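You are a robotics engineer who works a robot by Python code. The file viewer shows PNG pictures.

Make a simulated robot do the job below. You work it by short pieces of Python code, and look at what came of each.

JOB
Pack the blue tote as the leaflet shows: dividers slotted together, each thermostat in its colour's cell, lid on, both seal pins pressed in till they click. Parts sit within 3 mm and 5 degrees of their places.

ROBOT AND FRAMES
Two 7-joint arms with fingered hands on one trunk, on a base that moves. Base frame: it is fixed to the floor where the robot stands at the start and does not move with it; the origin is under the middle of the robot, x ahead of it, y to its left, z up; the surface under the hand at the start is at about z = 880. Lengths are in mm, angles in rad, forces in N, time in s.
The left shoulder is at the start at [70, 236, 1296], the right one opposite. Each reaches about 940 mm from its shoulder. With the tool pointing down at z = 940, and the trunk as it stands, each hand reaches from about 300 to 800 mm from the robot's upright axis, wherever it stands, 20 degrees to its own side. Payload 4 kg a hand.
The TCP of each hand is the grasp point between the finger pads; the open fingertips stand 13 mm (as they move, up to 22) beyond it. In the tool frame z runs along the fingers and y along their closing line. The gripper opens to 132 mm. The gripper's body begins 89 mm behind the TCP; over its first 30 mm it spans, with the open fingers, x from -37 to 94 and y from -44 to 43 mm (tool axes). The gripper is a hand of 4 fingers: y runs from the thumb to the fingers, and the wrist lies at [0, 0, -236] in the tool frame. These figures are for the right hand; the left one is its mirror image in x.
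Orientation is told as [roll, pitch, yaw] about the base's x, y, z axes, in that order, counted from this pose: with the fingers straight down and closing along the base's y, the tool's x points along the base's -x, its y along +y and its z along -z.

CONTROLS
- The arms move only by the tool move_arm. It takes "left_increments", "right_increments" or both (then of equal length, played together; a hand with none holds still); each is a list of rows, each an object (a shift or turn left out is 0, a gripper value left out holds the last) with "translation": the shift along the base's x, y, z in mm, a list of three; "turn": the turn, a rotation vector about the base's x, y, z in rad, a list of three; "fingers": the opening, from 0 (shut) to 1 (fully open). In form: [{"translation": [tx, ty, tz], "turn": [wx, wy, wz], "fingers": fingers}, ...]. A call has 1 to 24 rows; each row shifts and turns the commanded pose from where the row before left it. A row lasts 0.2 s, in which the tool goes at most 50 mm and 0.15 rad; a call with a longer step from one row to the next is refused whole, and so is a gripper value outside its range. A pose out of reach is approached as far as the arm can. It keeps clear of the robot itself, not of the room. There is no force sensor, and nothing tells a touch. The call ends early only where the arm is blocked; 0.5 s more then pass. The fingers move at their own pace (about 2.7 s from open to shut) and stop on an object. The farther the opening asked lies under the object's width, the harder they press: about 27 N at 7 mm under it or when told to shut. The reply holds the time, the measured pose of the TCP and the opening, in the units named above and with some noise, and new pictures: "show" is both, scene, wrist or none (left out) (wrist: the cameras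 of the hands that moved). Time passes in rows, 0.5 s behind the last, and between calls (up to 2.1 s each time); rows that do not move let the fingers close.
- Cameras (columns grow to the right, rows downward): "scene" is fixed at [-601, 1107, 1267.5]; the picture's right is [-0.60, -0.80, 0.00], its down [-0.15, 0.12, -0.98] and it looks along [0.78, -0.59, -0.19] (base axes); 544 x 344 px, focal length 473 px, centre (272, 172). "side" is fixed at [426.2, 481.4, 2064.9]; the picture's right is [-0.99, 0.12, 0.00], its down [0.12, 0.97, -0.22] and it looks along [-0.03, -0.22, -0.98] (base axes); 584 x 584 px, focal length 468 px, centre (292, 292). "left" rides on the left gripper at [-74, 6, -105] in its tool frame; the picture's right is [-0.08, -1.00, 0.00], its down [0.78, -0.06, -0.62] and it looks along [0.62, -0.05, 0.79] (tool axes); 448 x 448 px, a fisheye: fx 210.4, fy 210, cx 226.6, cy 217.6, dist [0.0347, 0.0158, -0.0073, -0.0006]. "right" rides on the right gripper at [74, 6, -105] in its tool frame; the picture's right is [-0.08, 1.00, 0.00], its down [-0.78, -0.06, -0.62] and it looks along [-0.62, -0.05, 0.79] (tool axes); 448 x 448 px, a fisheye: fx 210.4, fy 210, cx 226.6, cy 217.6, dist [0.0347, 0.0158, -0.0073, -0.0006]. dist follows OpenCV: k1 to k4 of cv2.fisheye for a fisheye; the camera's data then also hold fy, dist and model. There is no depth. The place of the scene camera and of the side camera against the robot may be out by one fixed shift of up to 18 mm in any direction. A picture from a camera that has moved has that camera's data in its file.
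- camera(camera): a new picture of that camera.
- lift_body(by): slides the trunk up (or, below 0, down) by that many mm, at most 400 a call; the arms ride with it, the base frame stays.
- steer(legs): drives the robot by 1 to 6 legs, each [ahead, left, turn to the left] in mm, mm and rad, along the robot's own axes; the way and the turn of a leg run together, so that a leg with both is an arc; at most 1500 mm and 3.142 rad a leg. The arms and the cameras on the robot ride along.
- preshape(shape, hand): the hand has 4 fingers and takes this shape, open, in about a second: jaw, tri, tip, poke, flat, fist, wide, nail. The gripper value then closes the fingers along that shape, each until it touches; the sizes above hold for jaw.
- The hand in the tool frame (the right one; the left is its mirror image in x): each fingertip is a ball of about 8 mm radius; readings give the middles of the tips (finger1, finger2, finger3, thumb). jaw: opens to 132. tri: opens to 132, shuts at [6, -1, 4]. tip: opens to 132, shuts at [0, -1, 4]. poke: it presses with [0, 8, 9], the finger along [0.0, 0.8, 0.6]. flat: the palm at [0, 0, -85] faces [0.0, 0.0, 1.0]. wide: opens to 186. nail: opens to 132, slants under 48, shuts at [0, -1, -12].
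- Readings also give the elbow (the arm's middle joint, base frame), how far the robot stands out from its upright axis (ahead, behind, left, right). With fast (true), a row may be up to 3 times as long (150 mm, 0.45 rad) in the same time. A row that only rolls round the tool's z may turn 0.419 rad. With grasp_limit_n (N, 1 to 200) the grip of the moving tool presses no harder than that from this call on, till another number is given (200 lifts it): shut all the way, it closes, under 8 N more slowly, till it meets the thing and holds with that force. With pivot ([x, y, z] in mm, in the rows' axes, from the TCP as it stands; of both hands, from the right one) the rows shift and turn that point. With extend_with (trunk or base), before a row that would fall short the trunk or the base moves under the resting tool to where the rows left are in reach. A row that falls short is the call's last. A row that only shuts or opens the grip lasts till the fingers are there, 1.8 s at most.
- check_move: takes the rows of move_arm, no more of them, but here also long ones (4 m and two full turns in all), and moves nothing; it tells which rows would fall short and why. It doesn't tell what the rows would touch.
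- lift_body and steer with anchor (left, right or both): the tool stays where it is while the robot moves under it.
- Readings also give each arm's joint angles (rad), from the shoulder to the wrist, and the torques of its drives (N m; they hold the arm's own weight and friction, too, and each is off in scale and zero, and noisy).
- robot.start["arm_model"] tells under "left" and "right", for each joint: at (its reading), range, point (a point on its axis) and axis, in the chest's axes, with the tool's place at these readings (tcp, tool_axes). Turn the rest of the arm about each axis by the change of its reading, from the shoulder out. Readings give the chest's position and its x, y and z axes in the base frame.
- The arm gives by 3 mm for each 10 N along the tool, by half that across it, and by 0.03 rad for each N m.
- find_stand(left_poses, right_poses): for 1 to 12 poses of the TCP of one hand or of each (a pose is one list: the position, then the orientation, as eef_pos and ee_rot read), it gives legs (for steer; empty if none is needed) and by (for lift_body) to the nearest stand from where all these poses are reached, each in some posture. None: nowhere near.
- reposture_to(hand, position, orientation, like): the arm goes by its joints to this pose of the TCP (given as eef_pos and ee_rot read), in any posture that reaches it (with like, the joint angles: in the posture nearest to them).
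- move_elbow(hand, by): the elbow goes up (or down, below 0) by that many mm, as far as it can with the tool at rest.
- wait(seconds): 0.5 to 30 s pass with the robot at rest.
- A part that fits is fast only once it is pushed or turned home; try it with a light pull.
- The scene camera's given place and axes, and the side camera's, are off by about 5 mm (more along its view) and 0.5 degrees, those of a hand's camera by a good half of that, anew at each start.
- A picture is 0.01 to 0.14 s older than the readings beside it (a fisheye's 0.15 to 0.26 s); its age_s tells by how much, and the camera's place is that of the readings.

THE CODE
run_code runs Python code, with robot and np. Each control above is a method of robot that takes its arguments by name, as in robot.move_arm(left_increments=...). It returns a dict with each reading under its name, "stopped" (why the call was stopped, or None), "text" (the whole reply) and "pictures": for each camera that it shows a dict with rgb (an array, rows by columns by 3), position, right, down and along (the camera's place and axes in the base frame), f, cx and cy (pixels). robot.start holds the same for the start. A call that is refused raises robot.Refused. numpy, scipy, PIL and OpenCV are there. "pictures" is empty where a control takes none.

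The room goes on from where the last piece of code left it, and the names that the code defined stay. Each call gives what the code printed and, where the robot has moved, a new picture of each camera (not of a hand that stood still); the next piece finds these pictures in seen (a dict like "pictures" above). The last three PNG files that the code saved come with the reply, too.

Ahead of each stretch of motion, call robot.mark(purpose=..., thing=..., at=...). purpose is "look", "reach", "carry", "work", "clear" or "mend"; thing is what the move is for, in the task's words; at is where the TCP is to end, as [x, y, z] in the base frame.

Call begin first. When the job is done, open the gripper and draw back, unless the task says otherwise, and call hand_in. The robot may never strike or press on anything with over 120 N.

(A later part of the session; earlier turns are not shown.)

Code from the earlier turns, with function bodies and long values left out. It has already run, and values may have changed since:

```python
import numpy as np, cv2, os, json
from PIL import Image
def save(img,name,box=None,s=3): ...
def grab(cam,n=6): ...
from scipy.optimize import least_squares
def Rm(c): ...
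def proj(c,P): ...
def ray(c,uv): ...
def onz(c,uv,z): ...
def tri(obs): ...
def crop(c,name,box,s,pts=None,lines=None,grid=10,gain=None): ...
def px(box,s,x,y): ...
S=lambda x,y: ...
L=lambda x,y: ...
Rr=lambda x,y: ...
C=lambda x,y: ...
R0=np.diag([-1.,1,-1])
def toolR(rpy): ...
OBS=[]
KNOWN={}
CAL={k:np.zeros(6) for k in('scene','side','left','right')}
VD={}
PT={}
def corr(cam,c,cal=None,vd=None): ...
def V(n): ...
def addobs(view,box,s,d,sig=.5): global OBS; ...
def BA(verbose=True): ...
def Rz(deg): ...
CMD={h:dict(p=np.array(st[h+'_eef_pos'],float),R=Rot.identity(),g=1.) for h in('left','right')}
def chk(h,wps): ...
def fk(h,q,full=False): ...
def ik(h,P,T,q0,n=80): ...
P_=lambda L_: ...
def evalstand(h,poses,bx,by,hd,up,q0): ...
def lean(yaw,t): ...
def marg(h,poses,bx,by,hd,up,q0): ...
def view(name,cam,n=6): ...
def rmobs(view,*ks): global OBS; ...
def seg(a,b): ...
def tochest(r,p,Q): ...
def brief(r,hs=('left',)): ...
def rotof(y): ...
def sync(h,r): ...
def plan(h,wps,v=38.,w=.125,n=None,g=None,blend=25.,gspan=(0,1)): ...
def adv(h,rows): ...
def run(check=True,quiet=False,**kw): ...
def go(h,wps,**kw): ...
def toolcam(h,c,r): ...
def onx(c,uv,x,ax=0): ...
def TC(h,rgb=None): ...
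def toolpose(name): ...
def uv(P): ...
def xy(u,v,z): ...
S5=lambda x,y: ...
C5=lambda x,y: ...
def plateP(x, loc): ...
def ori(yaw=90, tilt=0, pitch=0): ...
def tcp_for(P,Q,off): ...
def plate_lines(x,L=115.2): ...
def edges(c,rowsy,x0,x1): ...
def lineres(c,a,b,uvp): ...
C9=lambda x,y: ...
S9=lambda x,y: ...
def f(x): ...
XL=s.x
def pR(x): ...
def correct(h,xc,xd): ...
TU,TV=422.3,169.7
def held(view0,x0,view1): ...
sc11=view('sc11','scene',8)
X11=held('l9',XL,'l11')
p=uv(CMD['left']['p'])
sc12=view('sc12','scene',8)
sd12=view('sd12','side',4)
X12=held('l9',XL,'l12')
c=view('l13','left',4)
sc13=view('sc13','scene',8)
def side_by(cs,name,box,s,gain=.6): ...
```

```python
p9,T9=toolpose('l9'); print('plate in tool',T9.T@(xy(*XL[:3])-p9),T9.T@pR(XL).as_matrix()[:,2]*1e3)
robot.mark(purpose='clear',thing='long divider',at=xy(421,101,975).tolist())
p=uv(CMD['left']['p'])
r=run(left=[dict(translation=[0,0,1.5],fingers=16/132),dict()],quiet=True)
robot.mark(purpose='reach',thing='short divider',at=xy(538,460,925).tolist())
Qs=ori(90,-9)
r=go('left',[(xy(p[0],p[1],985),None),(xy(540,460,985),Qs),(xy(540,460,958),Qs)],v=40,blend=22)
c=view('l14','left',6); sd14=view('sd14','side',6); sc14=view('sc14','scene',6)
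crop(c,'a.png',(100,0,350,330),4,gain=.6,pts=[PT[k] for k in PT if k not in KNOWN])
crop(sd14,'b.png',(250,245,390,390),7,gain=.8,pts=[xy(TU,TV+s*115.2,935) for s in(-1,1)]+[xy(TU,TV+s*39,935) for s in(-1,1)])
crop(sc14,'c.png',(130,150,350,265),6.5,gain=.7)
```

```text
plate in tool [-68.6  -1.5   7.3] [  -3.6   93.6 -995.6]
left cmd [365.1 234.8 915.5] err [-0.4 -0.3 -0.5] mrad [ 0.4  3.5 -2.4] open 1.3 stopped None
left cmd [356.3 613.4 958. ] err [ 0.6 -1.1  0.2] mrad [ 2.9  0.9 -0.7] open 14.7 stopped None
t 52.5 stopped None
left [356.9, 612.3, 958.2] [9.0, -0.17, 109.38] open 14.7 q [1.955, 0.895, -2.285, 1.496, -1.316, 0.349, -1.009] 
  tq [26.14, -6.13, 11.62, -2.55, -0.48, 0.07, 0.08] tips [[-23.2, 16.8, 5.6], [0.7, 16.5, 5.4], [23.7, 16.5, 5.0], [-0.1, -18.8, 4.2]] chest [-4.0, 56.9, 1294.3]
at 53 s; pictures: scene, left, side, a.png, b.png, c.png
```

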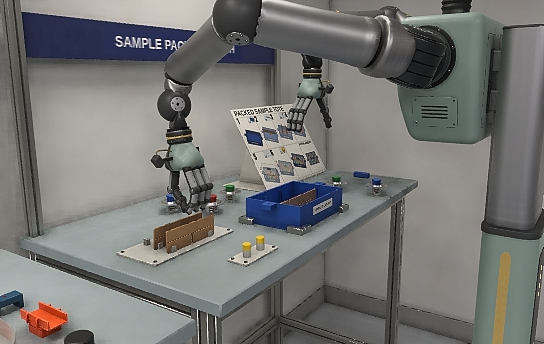

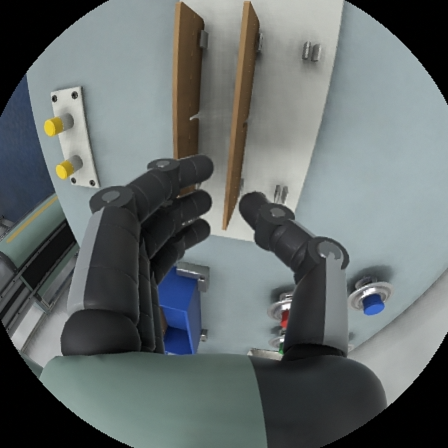

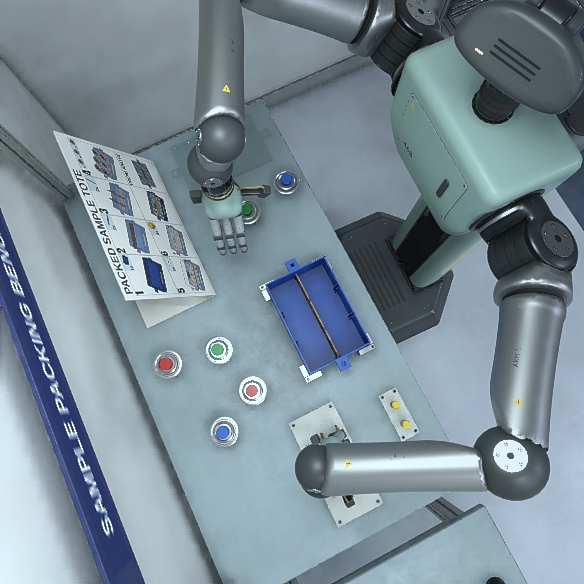

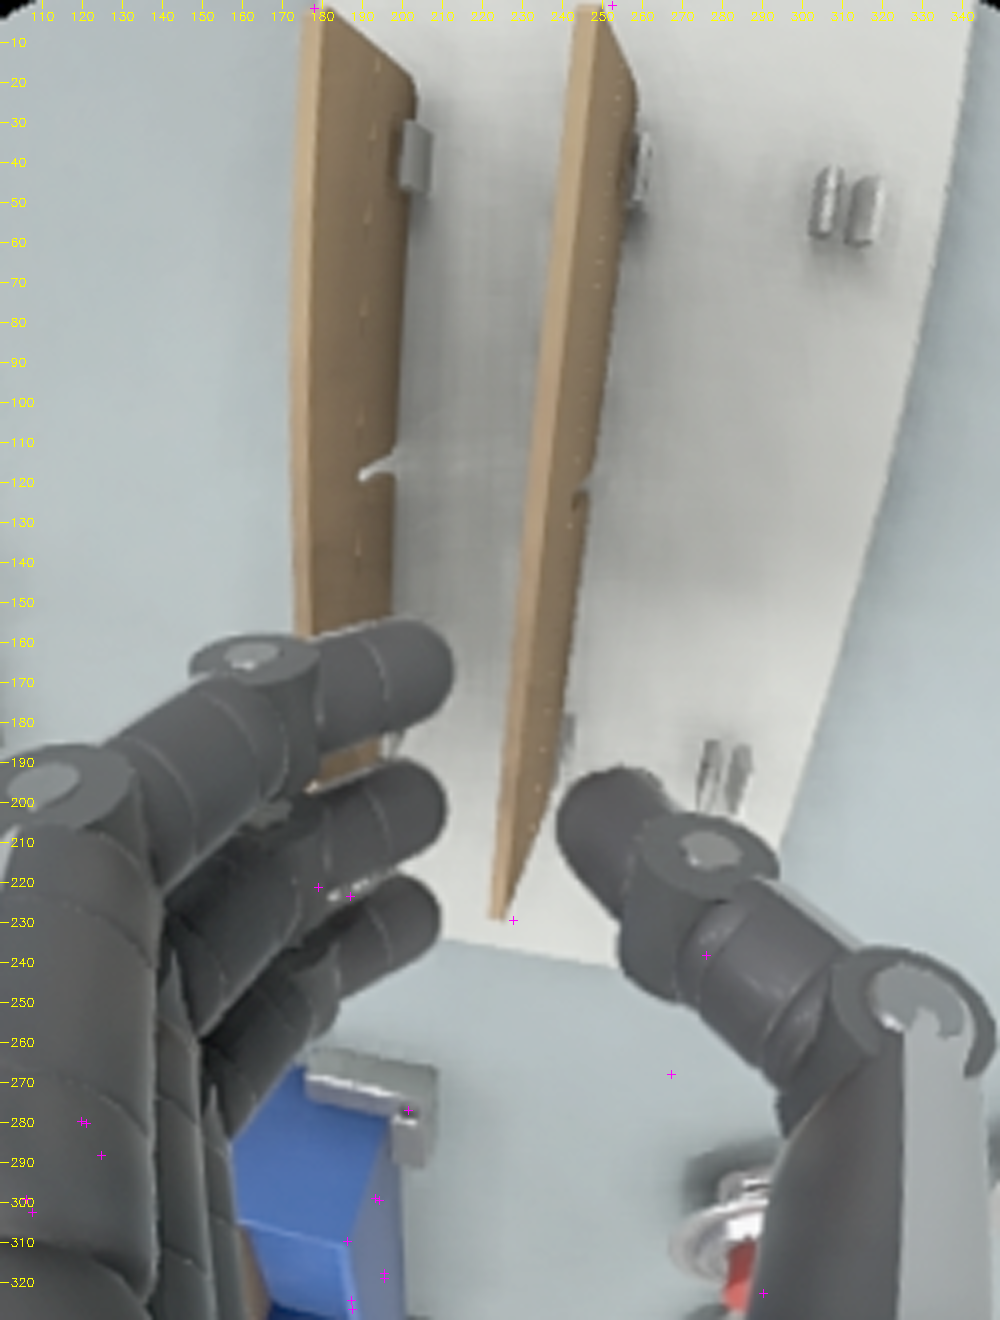

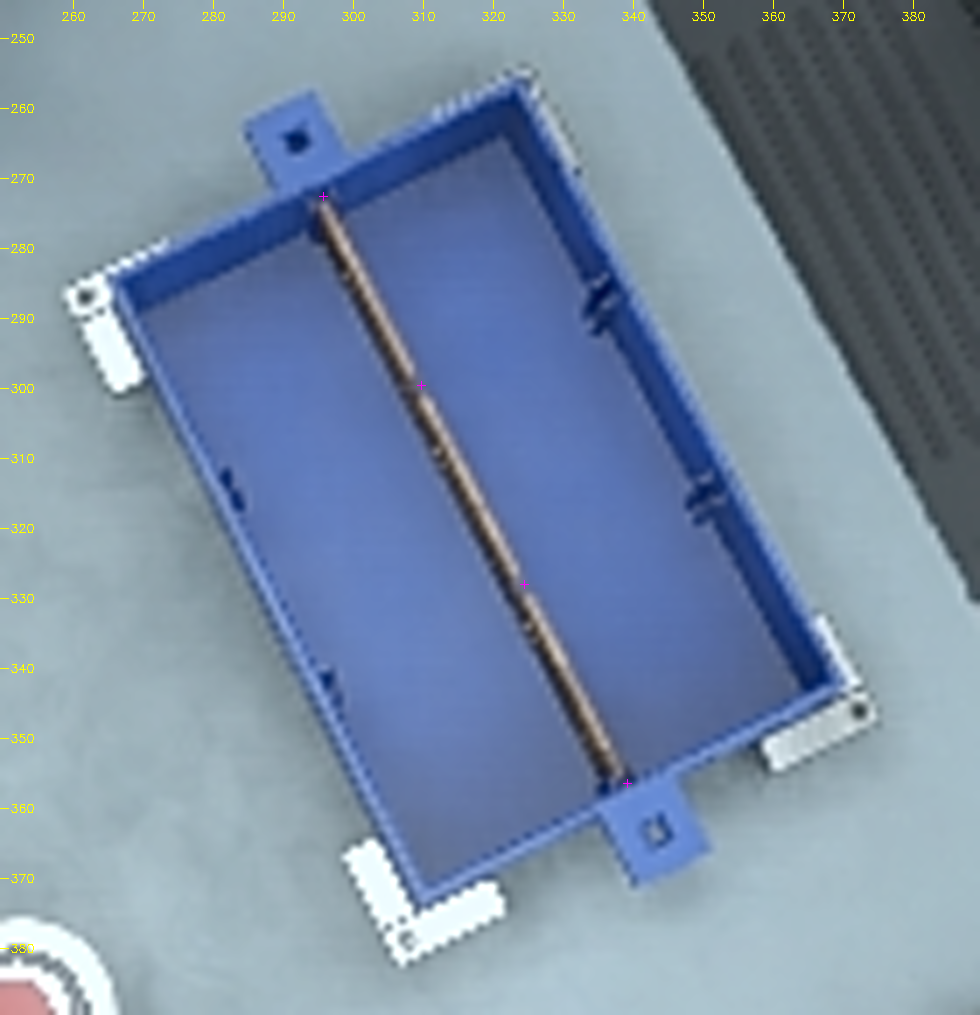

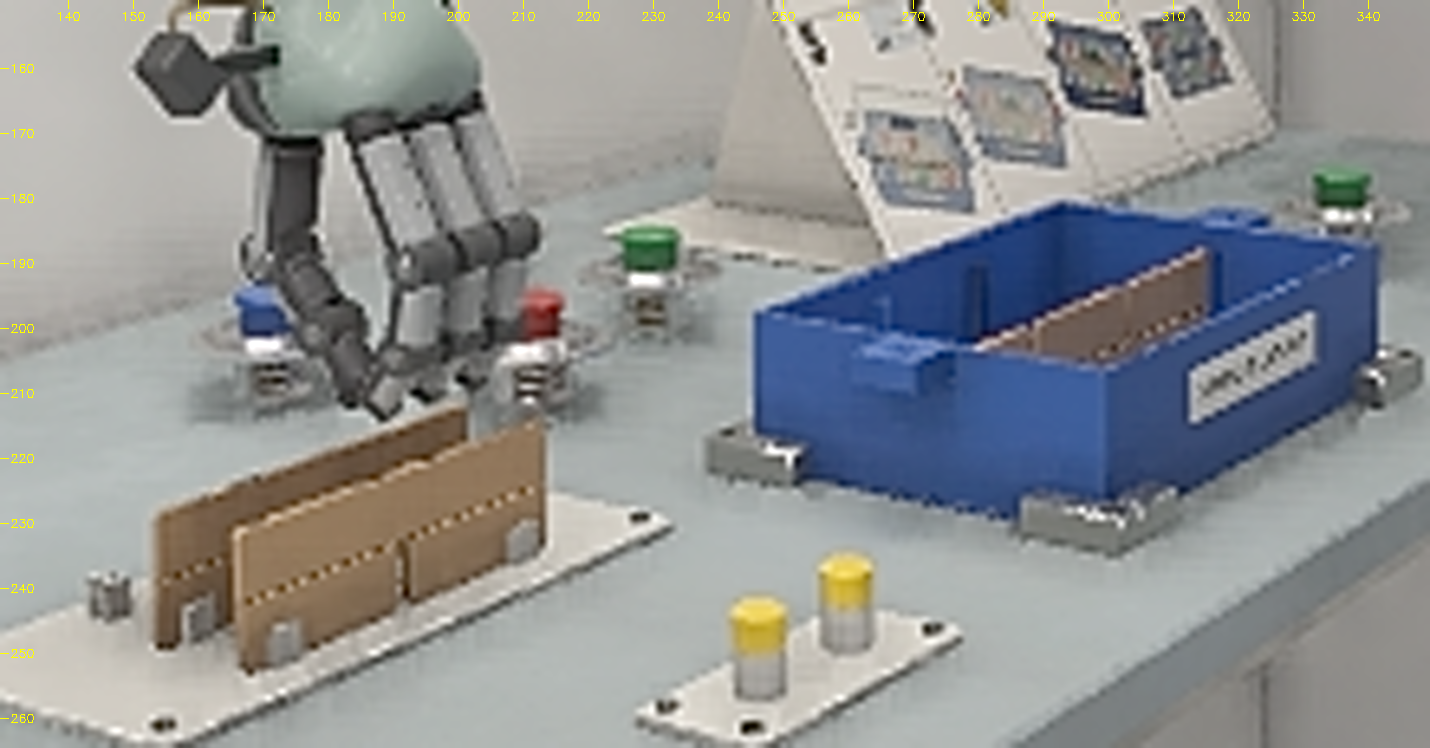

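```python
addobs('l14',(100,0),4,dict(nearL=(312,4,1.),clFL=(407,1113),toteFL=(350,1243)))
crop(V('l14'),'a.png',(35,80,110,195),7,pts=[PT[k] for k in PT if k not in KNOWN])
c=V('l14'); tcc=TC('left')
print('pads',onx(tcc,px((100,0),4,446,808),0),onx(tcc,px((100,0),4,556,822),0),'dip',onx(tcc,px((100,0),4,253,655),-32))
print('mid top',uv(onz(c,px((100,0),4,497,919),935.2)),uv(onz(c,px((100,0),4,587,4),935.2)),'near top',uv(onz(c,px((100,0),4,303,600),935.2)),uv(onz(c,px((100,0),4,312,4),935.2)))
PIN=np.array([0,-1.5,4.])
Pg=tcp_for(xy(543.3,460,918),Qs,PIN); T=Qs.as_matrix()@R0
print(uv(Pg),'pad',uv(Pg+T@[0,8,5]),'dip',uv(Pg+T@[0,29.5,-14]),'thumb pad',uv(Pg+T@[0,-9,3]))
```

```text
pads [0.  8.5 4.5] [ 0.  -8.3  2.8] dip [-32.   31.2 -13.6]
mid top [539.1 422.  935.2] [538.9 575.3 935.2] near top [502.  483.2 935.2] [501.6 575.8 935.2]
[542.4 460.  922.2] pad [533.8 460.  918.5] dip [515.5 460.  940.6] thumb pad [550.9 460.  917.8]
at 53 s; pictures: a.png
```

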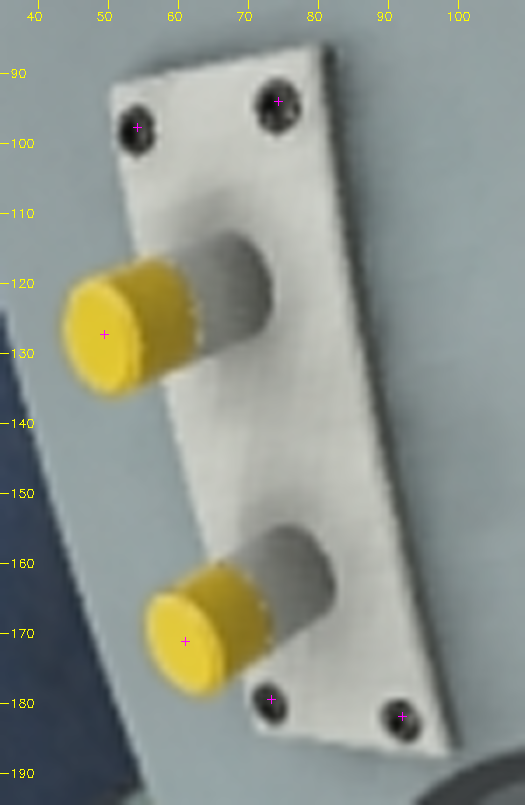

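```python
Pg=tcp_for(xy(543.8,460.2,918),Qs,PIN); p=uv(Pg)
robot.mark(purpose='reach',thing='short divider',at=Pg.tolist())
rows=plan('left',[(xy(p[0],p[1],948),Qs),(Pg,Qs)],n=4,blend=3)
r=run(left=rows+[dict(),dict(fingers=1.0/132)],grasp_limit_n=6)
cg=view('l15','left',3)
robot.mark(purpose='carry',thing='short divider',at=xy(460.8,131,922).tolist())
r=go('left',[(Pg+[0,0,20],None)],n=3)
c=view('l16','left',4); sc16=view('sc16','scene',6)
side_by([cg,c],'a.png',(150,0,300,310),4)
crop(sc16,'b.png',(130,160,260,265),8,gain=.7)
```

```text
left cmd [359.  614.5 922.2] err [-0.2  0.3 -0.2] mrad [ 0.3  2.1 -0.7] open 0.2 stopped None
t 55.2 stopped None
left [358.8, 614.8, 922.0] [9.11, -0.06, 109.38] open 0.2 q [1.876, 0.874, -2.304, 1.457, -1.232, 0.332, -1.002] 
  tq [27.27, -5.5, 11.83, -2.27, -0.45, -0.03, 0.15] tips [[-23.0, 6.9, 5.0], [-0.1, 7.5, 4.6], [22.6, 6.1, 5.2], [-0.7, -9.6, 3.3]] chest [-3.8, 55.7, 1297.1]
left cmd [359.  614.5 942.2] err [ 0.6 -0.1  0.2] mrad [1.  0.3 1.3] open 0.1 stopped None
t 56.3 stopped None
left [359.6, 614.4, 942.4] [9.0, -0.06, 109.49] open 0.1 q [1.916, 0.883, -2.295, 1.473, -1.274, 0.342, -1.007] 
  tq [26.36, -6.61, 11.85, -2.51, -0.55, 0.1, 0.09] tips [[-23.0, 6.9, 5.0], [-0.1, 7.5, 4.6], [22.6, 6.1, 5.2], [-0.7, -9.6, 3.3]] chest [-3.7, 55.7, 1297.1]
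at 56 s; pictures: scene, left, side, a.png, b.png
```

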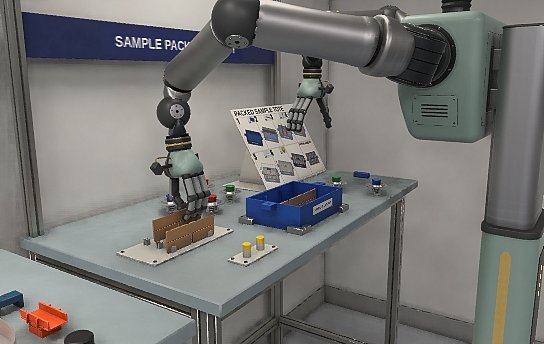

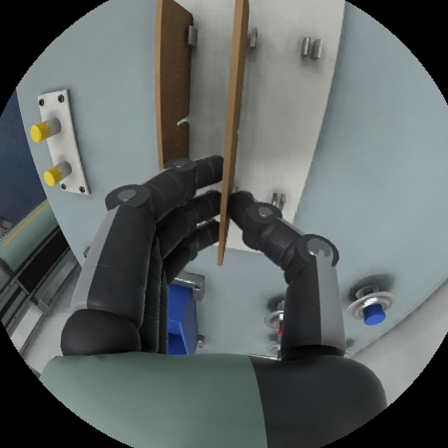

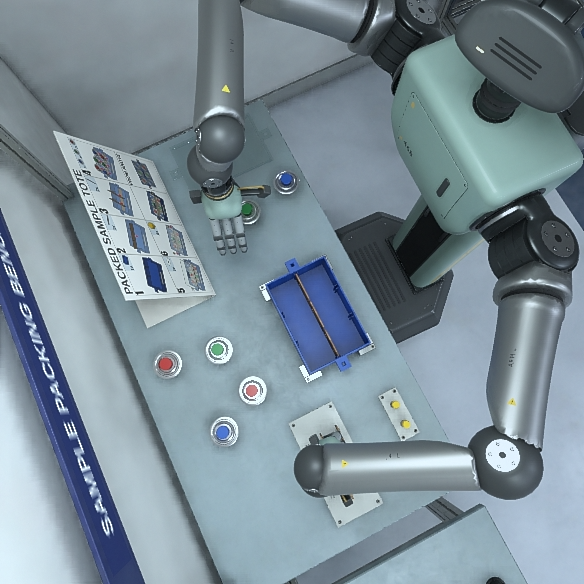

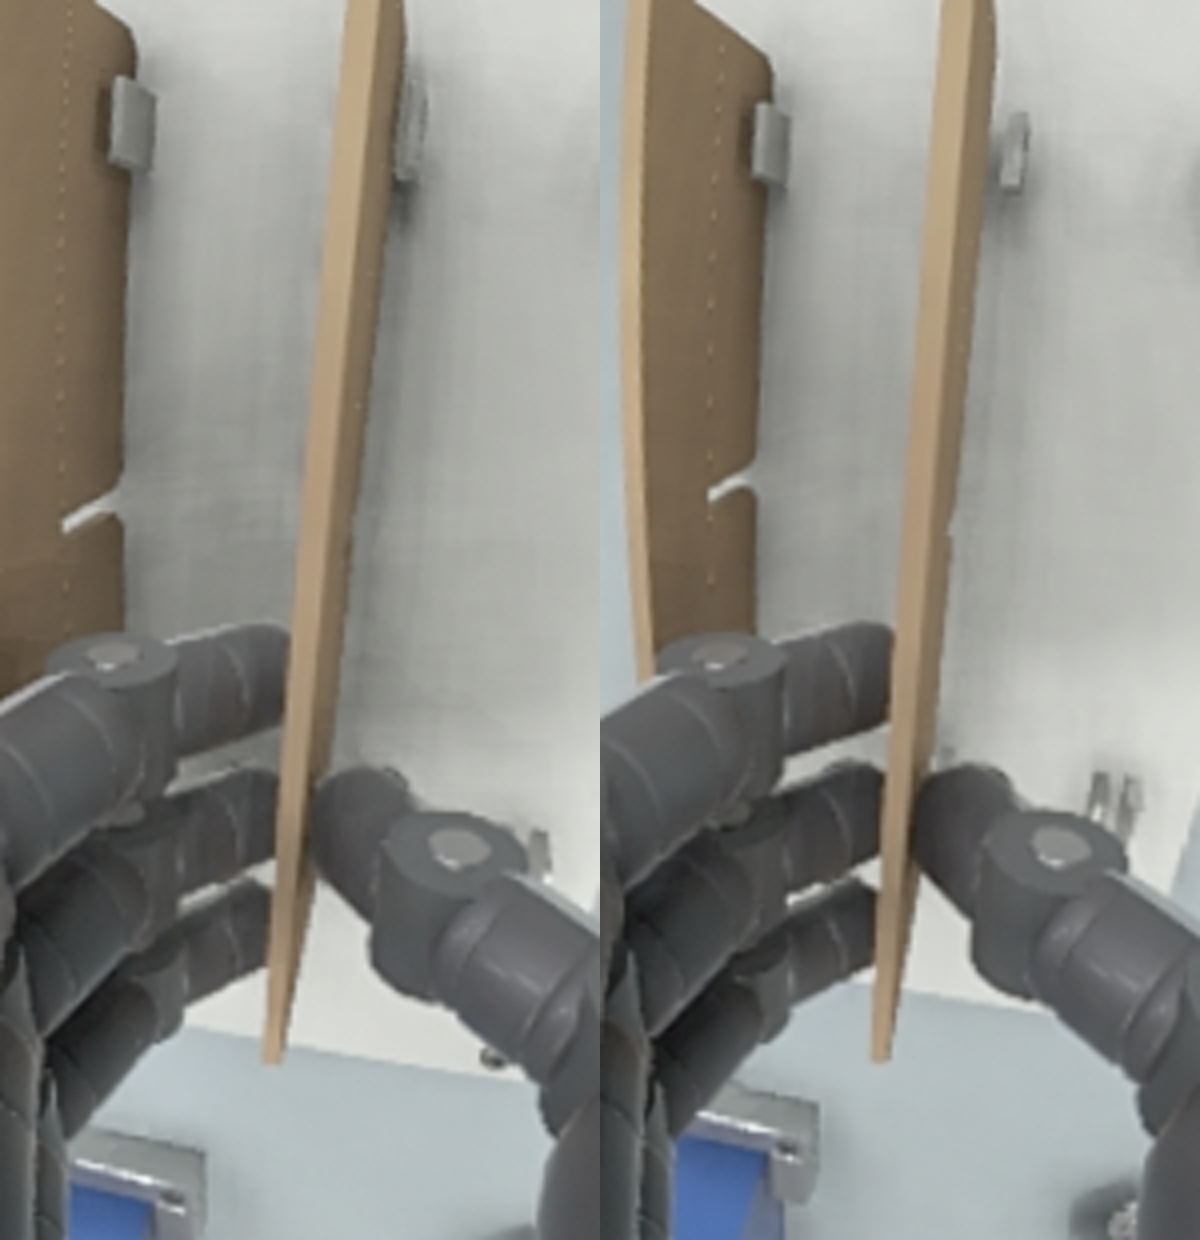

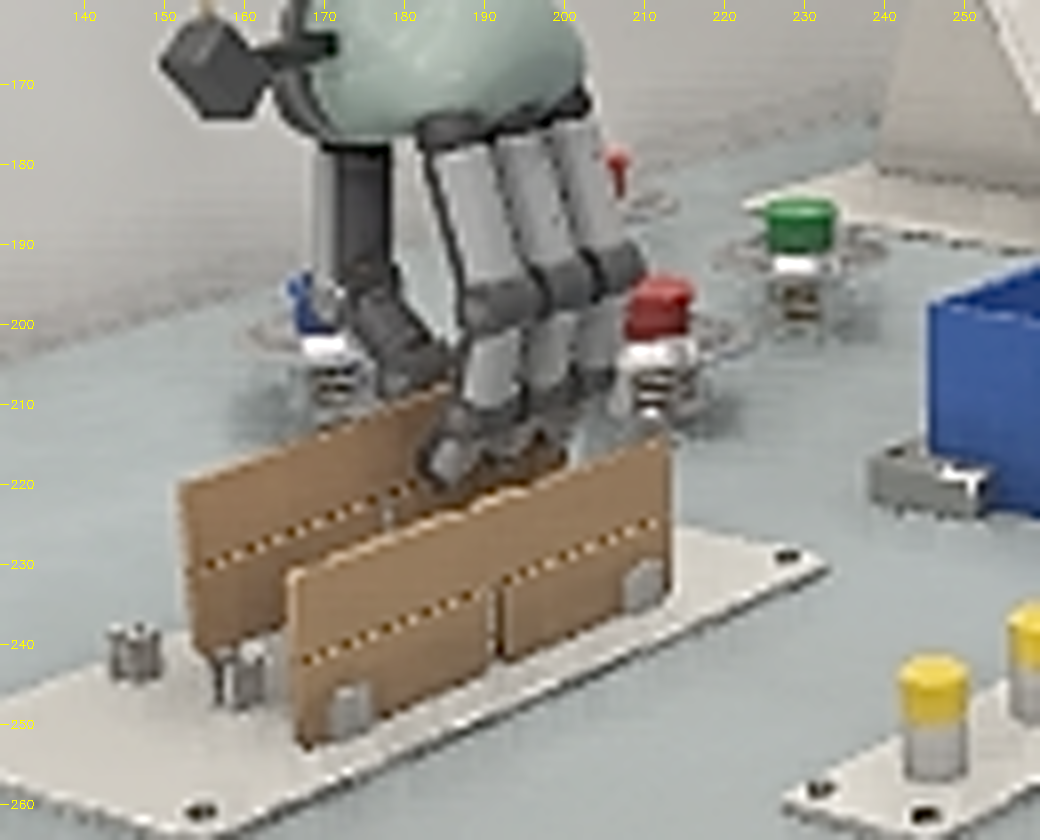

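```python
def carry_to(xc,xd): return correct('left',xc,xd)
XS=np.array([543.6,498.6,931,0,0,0.])
pH,QH=correct('left',XS,[TU,131,984,-90,0,0]); pU=pH+[0,0,8]
pD,_=correct('left',XS,[TU,131,911,-90,0,0]); print(uv(pH),uv(pD))
p=uv(CMD['left']['p'])
wp=[(xy(p[0],p[1],pU[2]),None),(pU,QH),(pH,QH)]
print(robot.check_move(left_increments=plan('left',wp+[(pD,QH)]))['text'])
robot.mark(purpose='carry',thing='short divider',at=pD.tolist())
r=go('left',wp,v=28,w=.11,blend=22)
c=view('l17','left',6); sc17=view('sc17','scene',8); sd17=view('sd17','side',6)
crop(c,'a.png',(40,0,420,330),4,pts=[PT[k] for k in PT if k not in KNOWN],gain=.6)
crop(sc17,'b.png',(235,140,360,240),10,gain=.7)
crop(sd17,'c.png',(250,245,390,390),7,gain=.8)
```

```text
[383.9 131.7 995.2] [383.9 131.7 922.2]
every row is in reach
left fingertips at the last pose, as now bent (base frame): [[338.0, 266.0, 918.0], [316.0, 258.0, 918.0], [294.0, 251.0, 918.0], [322.0, 242.0, 918.0]]
left cmd [318.3 251.8 995.2] err [ 0.4 -0.5 -0.1] mrad [ 2.8  1.  -1.9] open 0.1 stopped None
t 61.0 stopped None
left [318.7, 251.3, 995.1] [9.17, 0.0, 19.31] open 0.1 q [2.012, 0.262, -1.988, 2.225, -1.236, 0.22, -1.222] 
  tq [23.28, -1.0, 10.91, -1.85, -0.55, -0.08, 0.11] tips [[-23.0, 6.9, 5.0], [-0.1, 7.5, 4.6], [22.6, 6.1, 5.2], [-0.7, -9.6, 3.3]] chest [-2.9, 55.6, 1294.7]
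at 61 s; pictures: scene, left, side, a.png, b.png, c.png
```

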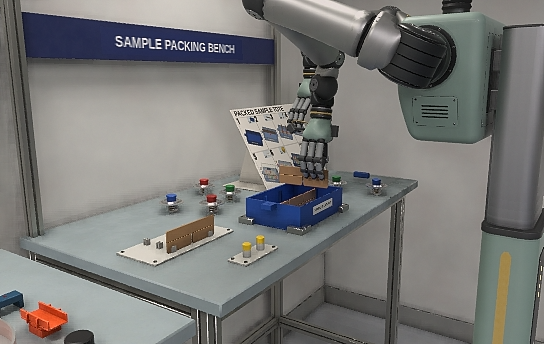

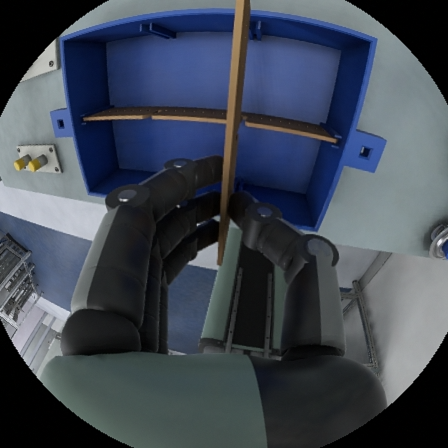

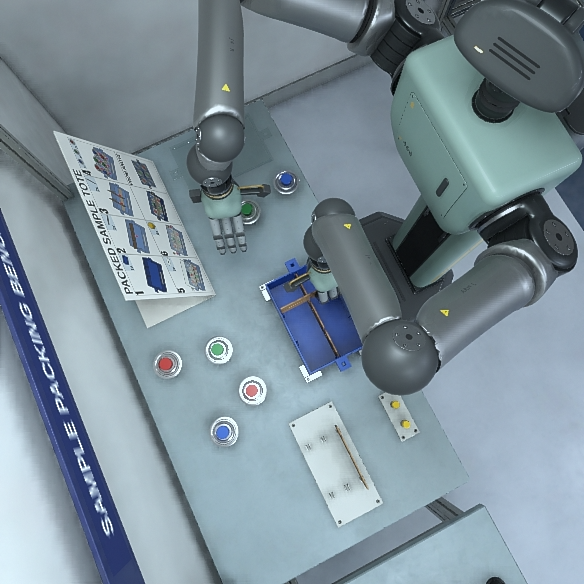

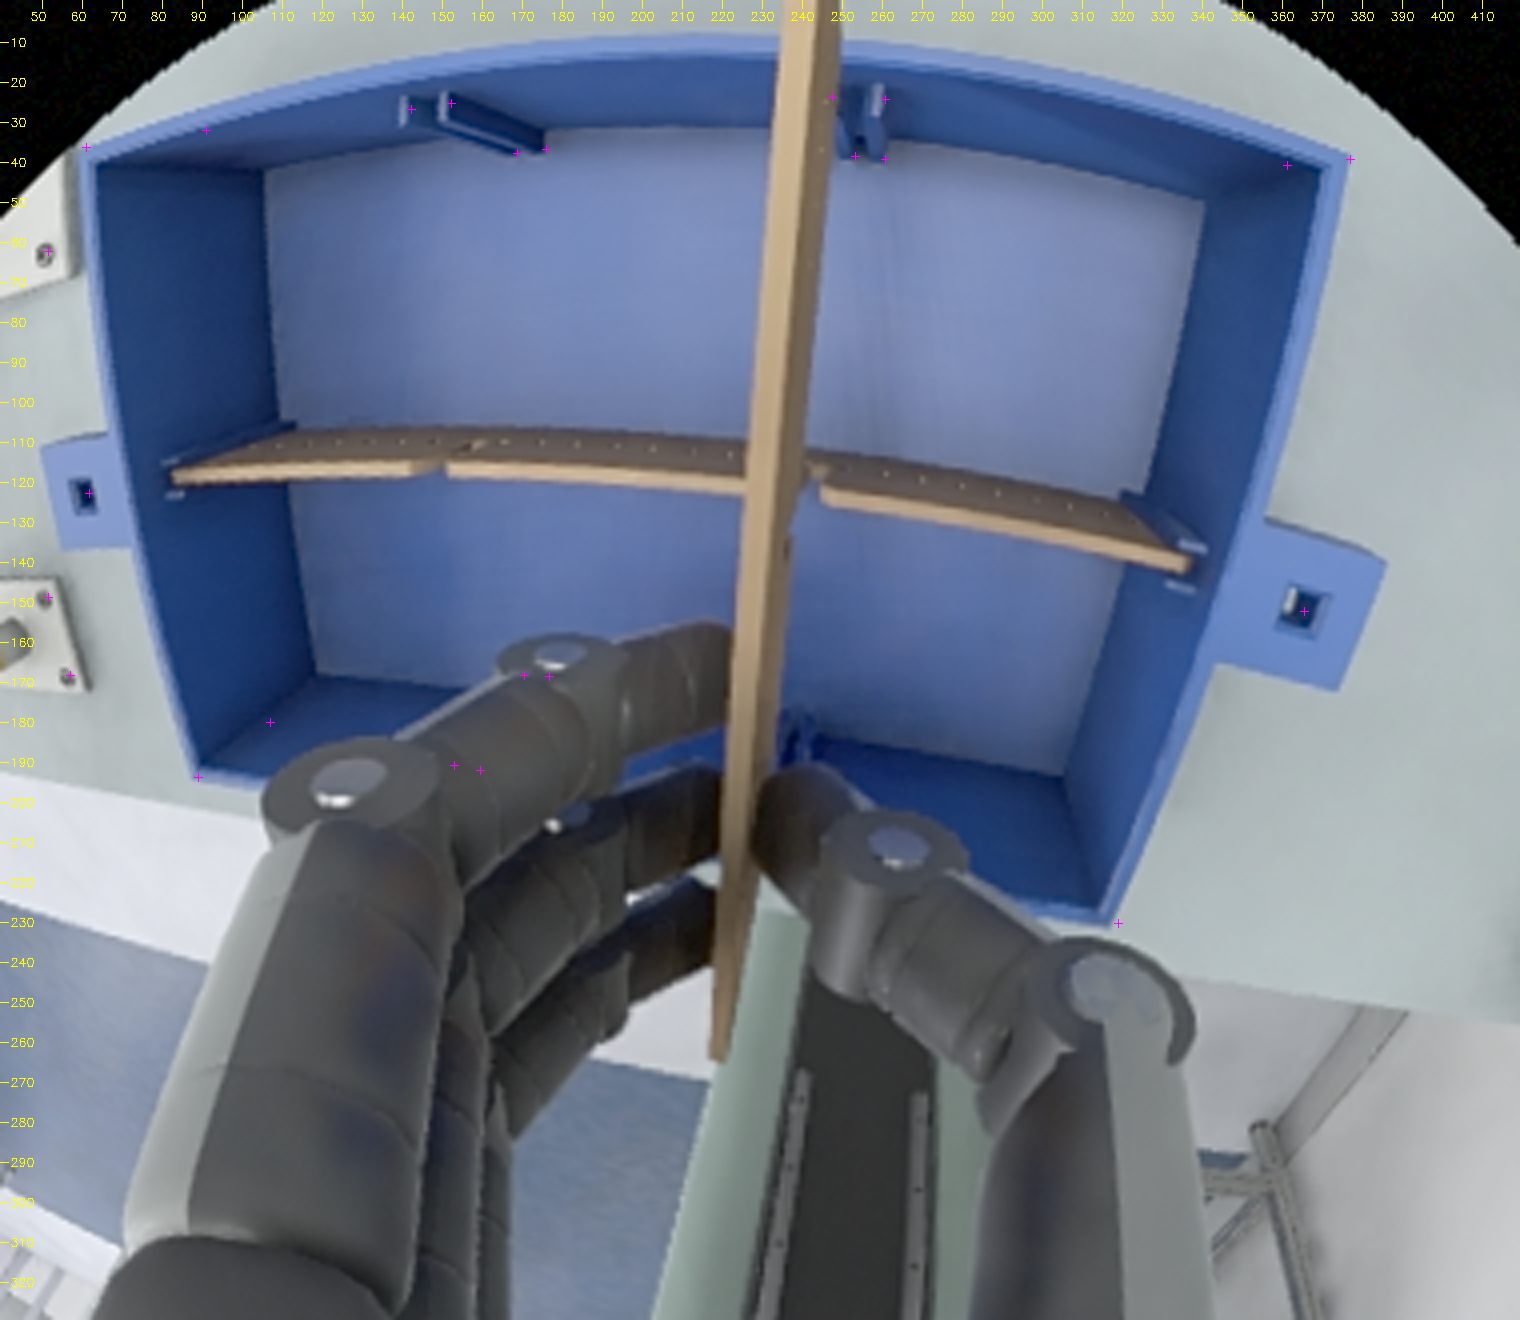

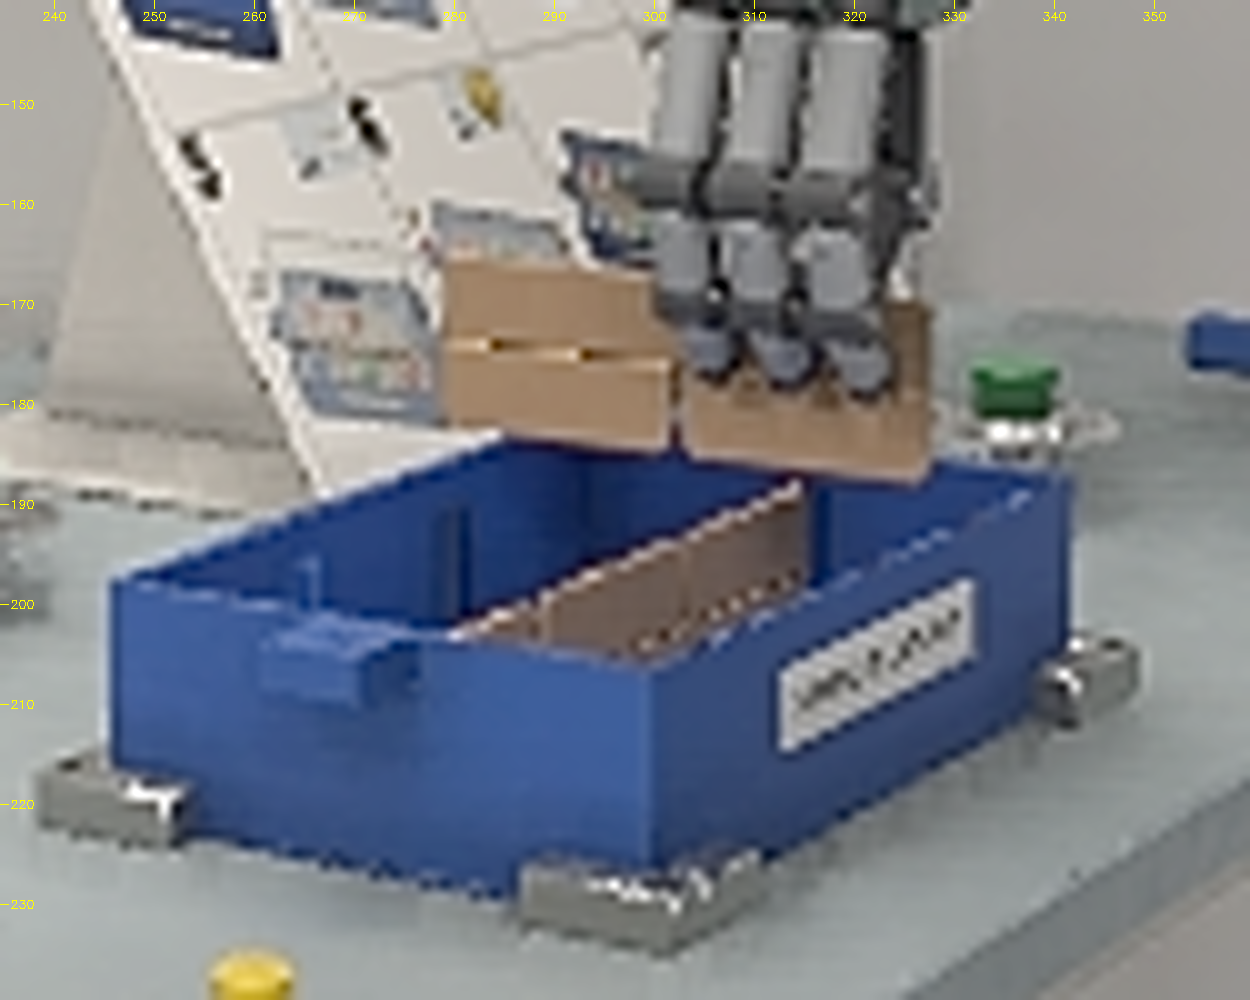

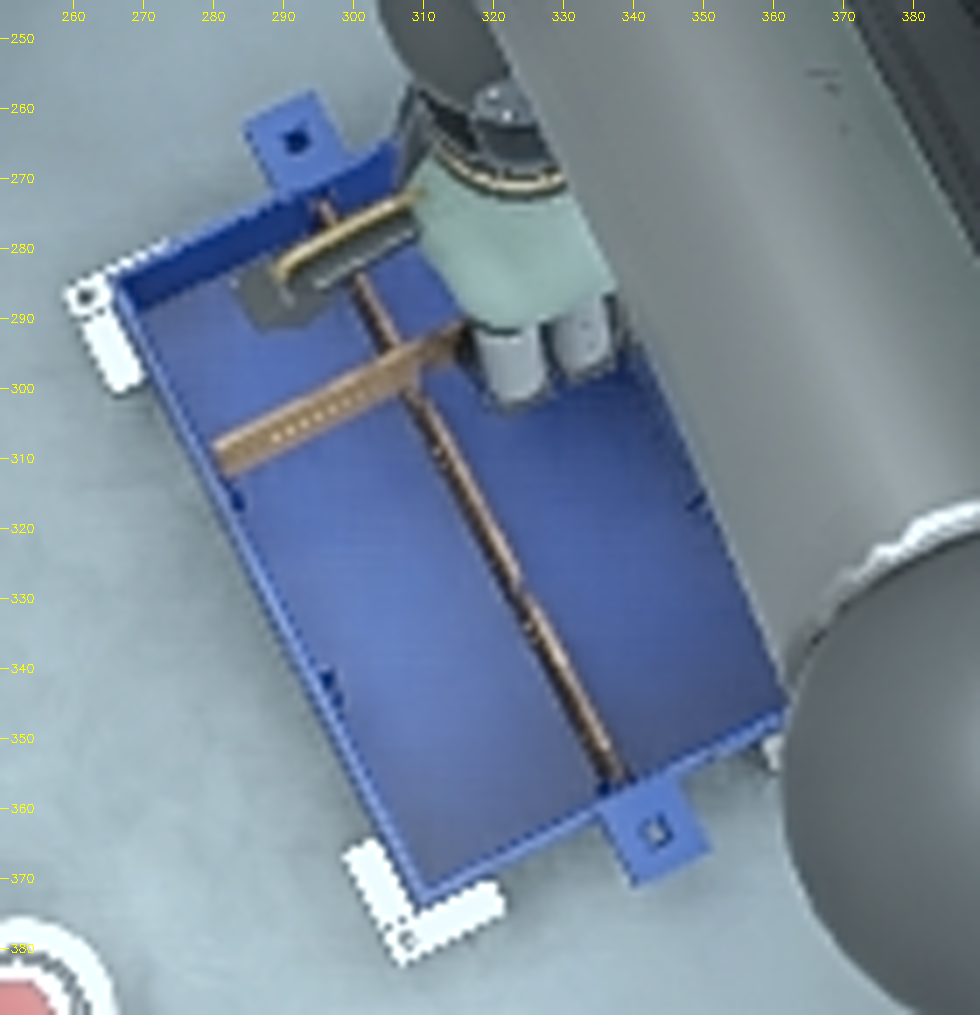

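```python
addobs('l17',(40,0),4,dict(toteFL=(79,150),toteFR=(1348,157),toteNL=(193,778),toteNR=(1113,928),holeL=(83,496),holeR=(1303,611),gFLa=(405,110),gFLb=(444,106),gFRb=(878,99),bFRb=(879,160),bFRa=(848,159),bFLa=(512,154),bFLb=(540,151),ppFR=(44,600),ppNR=(67,677),rkNR=(44,254)))
BA(False); print(CAL['left'],VD['l17'])
def showpts(keys):
    print('; '.join(k+str(uv(PT[k])) for k in PT if k.startswith(keys)))
showpts(('gN','gF','bN','bF','tote','hole'))
c=V('l17'); sc17=V('sc17'); sd17=V('sd17'); H17=lambda x,y:px((40,0),4,x,y)
print([(o[1],np.round(proj(c,PT[o[1]])-o[2],1).tolist()) for o in OBS if o[0]=='l17'])
print('long: ends',uv(onz(c,H17(173,477),935)),uv(onz(c,H17(1188,567),935)),'slot mouths',[uv(onz(c,H17(*q),935)) for q in((411,467),(447,469),(821,493))])
E=edges(c,[22,40,55,70,85,95,140,150],215,262); print(E)
LS=76.8
def fitplate(c,E,ob,x0,L):
    def f(x):
        rr=[(proj(c_,plateP(x,l))-u)/sg for c_,l,u,sg in ob]
        rr.append([lineres(c,plateP(x,(-1.5,-L,24)),plateP(x,(-1.5,L,24)),(e[1],e[0]))/.4 for e in E])
        rr.append([lineres(c,plateP(x,(1.5,-L,-24)),plateP(x,(1.5,L,-24)),(e[2]+.6,e[0]))/.8 for e in E])
        return np.concatenate(rr)
    s=least_squares(f,x0); print(np.round(s.x,2).tolist(),s.fun,np.sqrt(np.diag(np.linalg.inv(s.jac.T@s.jac))))
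    for l in((0,-L,24),(0,L,24),(0,-L,-24),(0,L,-24)): print(l,uv(plateP(s.x,l)))
    return s.x
ob=[(sc17,(-1.5,LS,24),C9(441,262),.6),(sc17,(-1.5,LS,-24),C9(441,427),.6),(sc17,(0,-LS,24),C9(931,303),.6),(sc17,(0,-LS,-24),C9(928,486),.6),(sc17,(0,0,-24),C9(677,455),.6),(sd17,(0,LS,24),S9(214,445),.6),(sd17,(-1.5,LS,-24),S9(226,479),.6),(c,(0,-LS+1,24),H17(719,1061),.3)]
XS1=fitplate(c,E,ob,[TU,131,984,-90,0,0],LS)
```

```text
[ 1.2 -0.4  3.4  0.   0.2 -4. ] [ 0.2 -0.3 -0.5 -0.6 -0.7 -0.2]
toteFL[503.8 290.9 946.9]; toteFR[503.2  49.8 947.4]; toteNR[341.3  48.6 947.2]; toteNL[341.6 290.5 947.4]; holeL[422.5 304.9 947.2]; holeR[422.4  35.4 946.9]; gNLa[347.6 213.6 933.7]; gNLb[348.3 205.4 935.2]; gFLa[496.8 213.7 935.2]; gFLb[496.6 205.1 935.7]; gFRa[496.1 135.2 936.2]; gFRb[496.8 126.6 935.5]; bNLa[351.7 212.8 887.3]; bNLb[350.4 206.3 883.8]; bFLa[494.  212.6 886.9]; bFLb[494.7 206.1 884.9]; bFRa[494.1 133.9 887. ]; bFRb[494.4 127.1 886.2]
[('toteFL', [0.3, -0.2]), ('toteFR', [-0.1, 0.1]), ('toteNL', [0.2, 0.3]), ('toteNR', [0.1, -0.2]), ('holeL', [0.1, -0.0]), ('holeR', [-0.3, 0.2]), ('gFLa', [-0.0, 0.1]), ('gFLb', [-0.0, -0.1]), ('gFRb', [0.0, 0.1]), ('bFRb', [0.1, -0.0]), ('bFRa', [-0.0, -0.4]), ('bFLa', [-0.0, -0.0]), ('bFLb', [0.1, -0.1]), ('ppFR', [0.1, -0.0]), ('ppNR', [0.0, 0.0]), ('rkNR', [0.1, -0.1])]
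long: ends [422.7 284.1 935. ] [422.4  55.9 935. ] slot mouths [array([423.2, 214.6, 935. ]), array([422.8, 206. , 935. ]), array([423.4, 128.9, 935. ])]
[[ 22.  233.5 248.5]
 [ 40.  232.2 246.6]
 [ 55.  231.1 245.1]
 [ 70.  229.8 243.7]
 [ 85.  228.7 242.2]
 [ 95.  228.  241.2]
 [140.  224.5 237.1]
 [150.  223.6 236.3]]
[423.63, 131.64, 983.5, -89.36, -1.74, -1.02] [ 0.1 -0.4  0.1 -0.2  0.8  0.3  0.7 -0.7  0.6 -0.4  0.1  1.3 -0.3  0.8
 -0.8 -0.2  0.   0.2  0.3  0.  -0.   0.2 -0.5 -1.1  0.5  0.1  0.  -0.
 -0.2 -0.2 -0.1  0. ] [0.6 0.1 0.5 0.1 0.2 0.5]
(0, -76.8, 24) [ 347.3  130.1 1008.9]
(0, 76.8, 24) [ 500.9  131.8 1006.1]
(0, -76.8, -24) [346.4 131.5 960.9]
(0, 76.8, -24) [500.  133.2 958.1]
at 61 s; pictures: none, as the robot has not moved
```

```python
TU,TV=422.45,170.1
xd=lambda v,z:[TU,v,z,-90,0,0]
p1,Q1=correct('left',XS1,xd(130.8,977)); p2,Q2=correct('left',XS1,xd(130.8,964))
r=go('left',[(p1,Q1),(p2,Q2)],n=4,blend=3)
c=view('l18','left',6); sc18=view('sc18','scene',8)
crop(c,'a.png',(25,0,425,300),4,pts=[PT[k] for k in PT if k not in KNOWN],gain=.6)
crop(sc18,'b.png',(235,140,360,240),10,gain=.7)
print(edges(c,[22,40,55,70,85,95,140,150],215,262))
```

```text
left cmd [317.  251.3 975. ] err [-0.8 -0.6 -2. ] mrad [-1.9 -0.5  1.7] open 0.1 stopped None
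t 62.2 stopped None
left [316.2, 250.7, 973.0] [7.16, -1.03, 18.91] open 0.1 q [1.969, 0.278, -2.016, 2.248, -1.208, 0.126, -1.22] 
  tq [24.27, -2.02, 11.02, -1.48, -0.46, -0.02, 0.19] tips [[-23.0, 6.9, 5.0], [-0.1, 7.5, 4.6], [22.6, 6.1, 5.2], [-0.7, -9.6, 3.3]] chest [-2.9, 55.7, 1294.8]
[[ 22.  233.5 248.3]
 [ 40.  232.2 246.5]
 [ 55.  231.  245.1]
 [ 70.  229.8 243.5]
 [ 85.  228.6 242.1]
 [ 95.  227.9 241.2]
 [140.  224.5 237. ]
 [150.  223.6 236.1]]
at 62 s; pictures: scene, left, side, a.png, b.png
```

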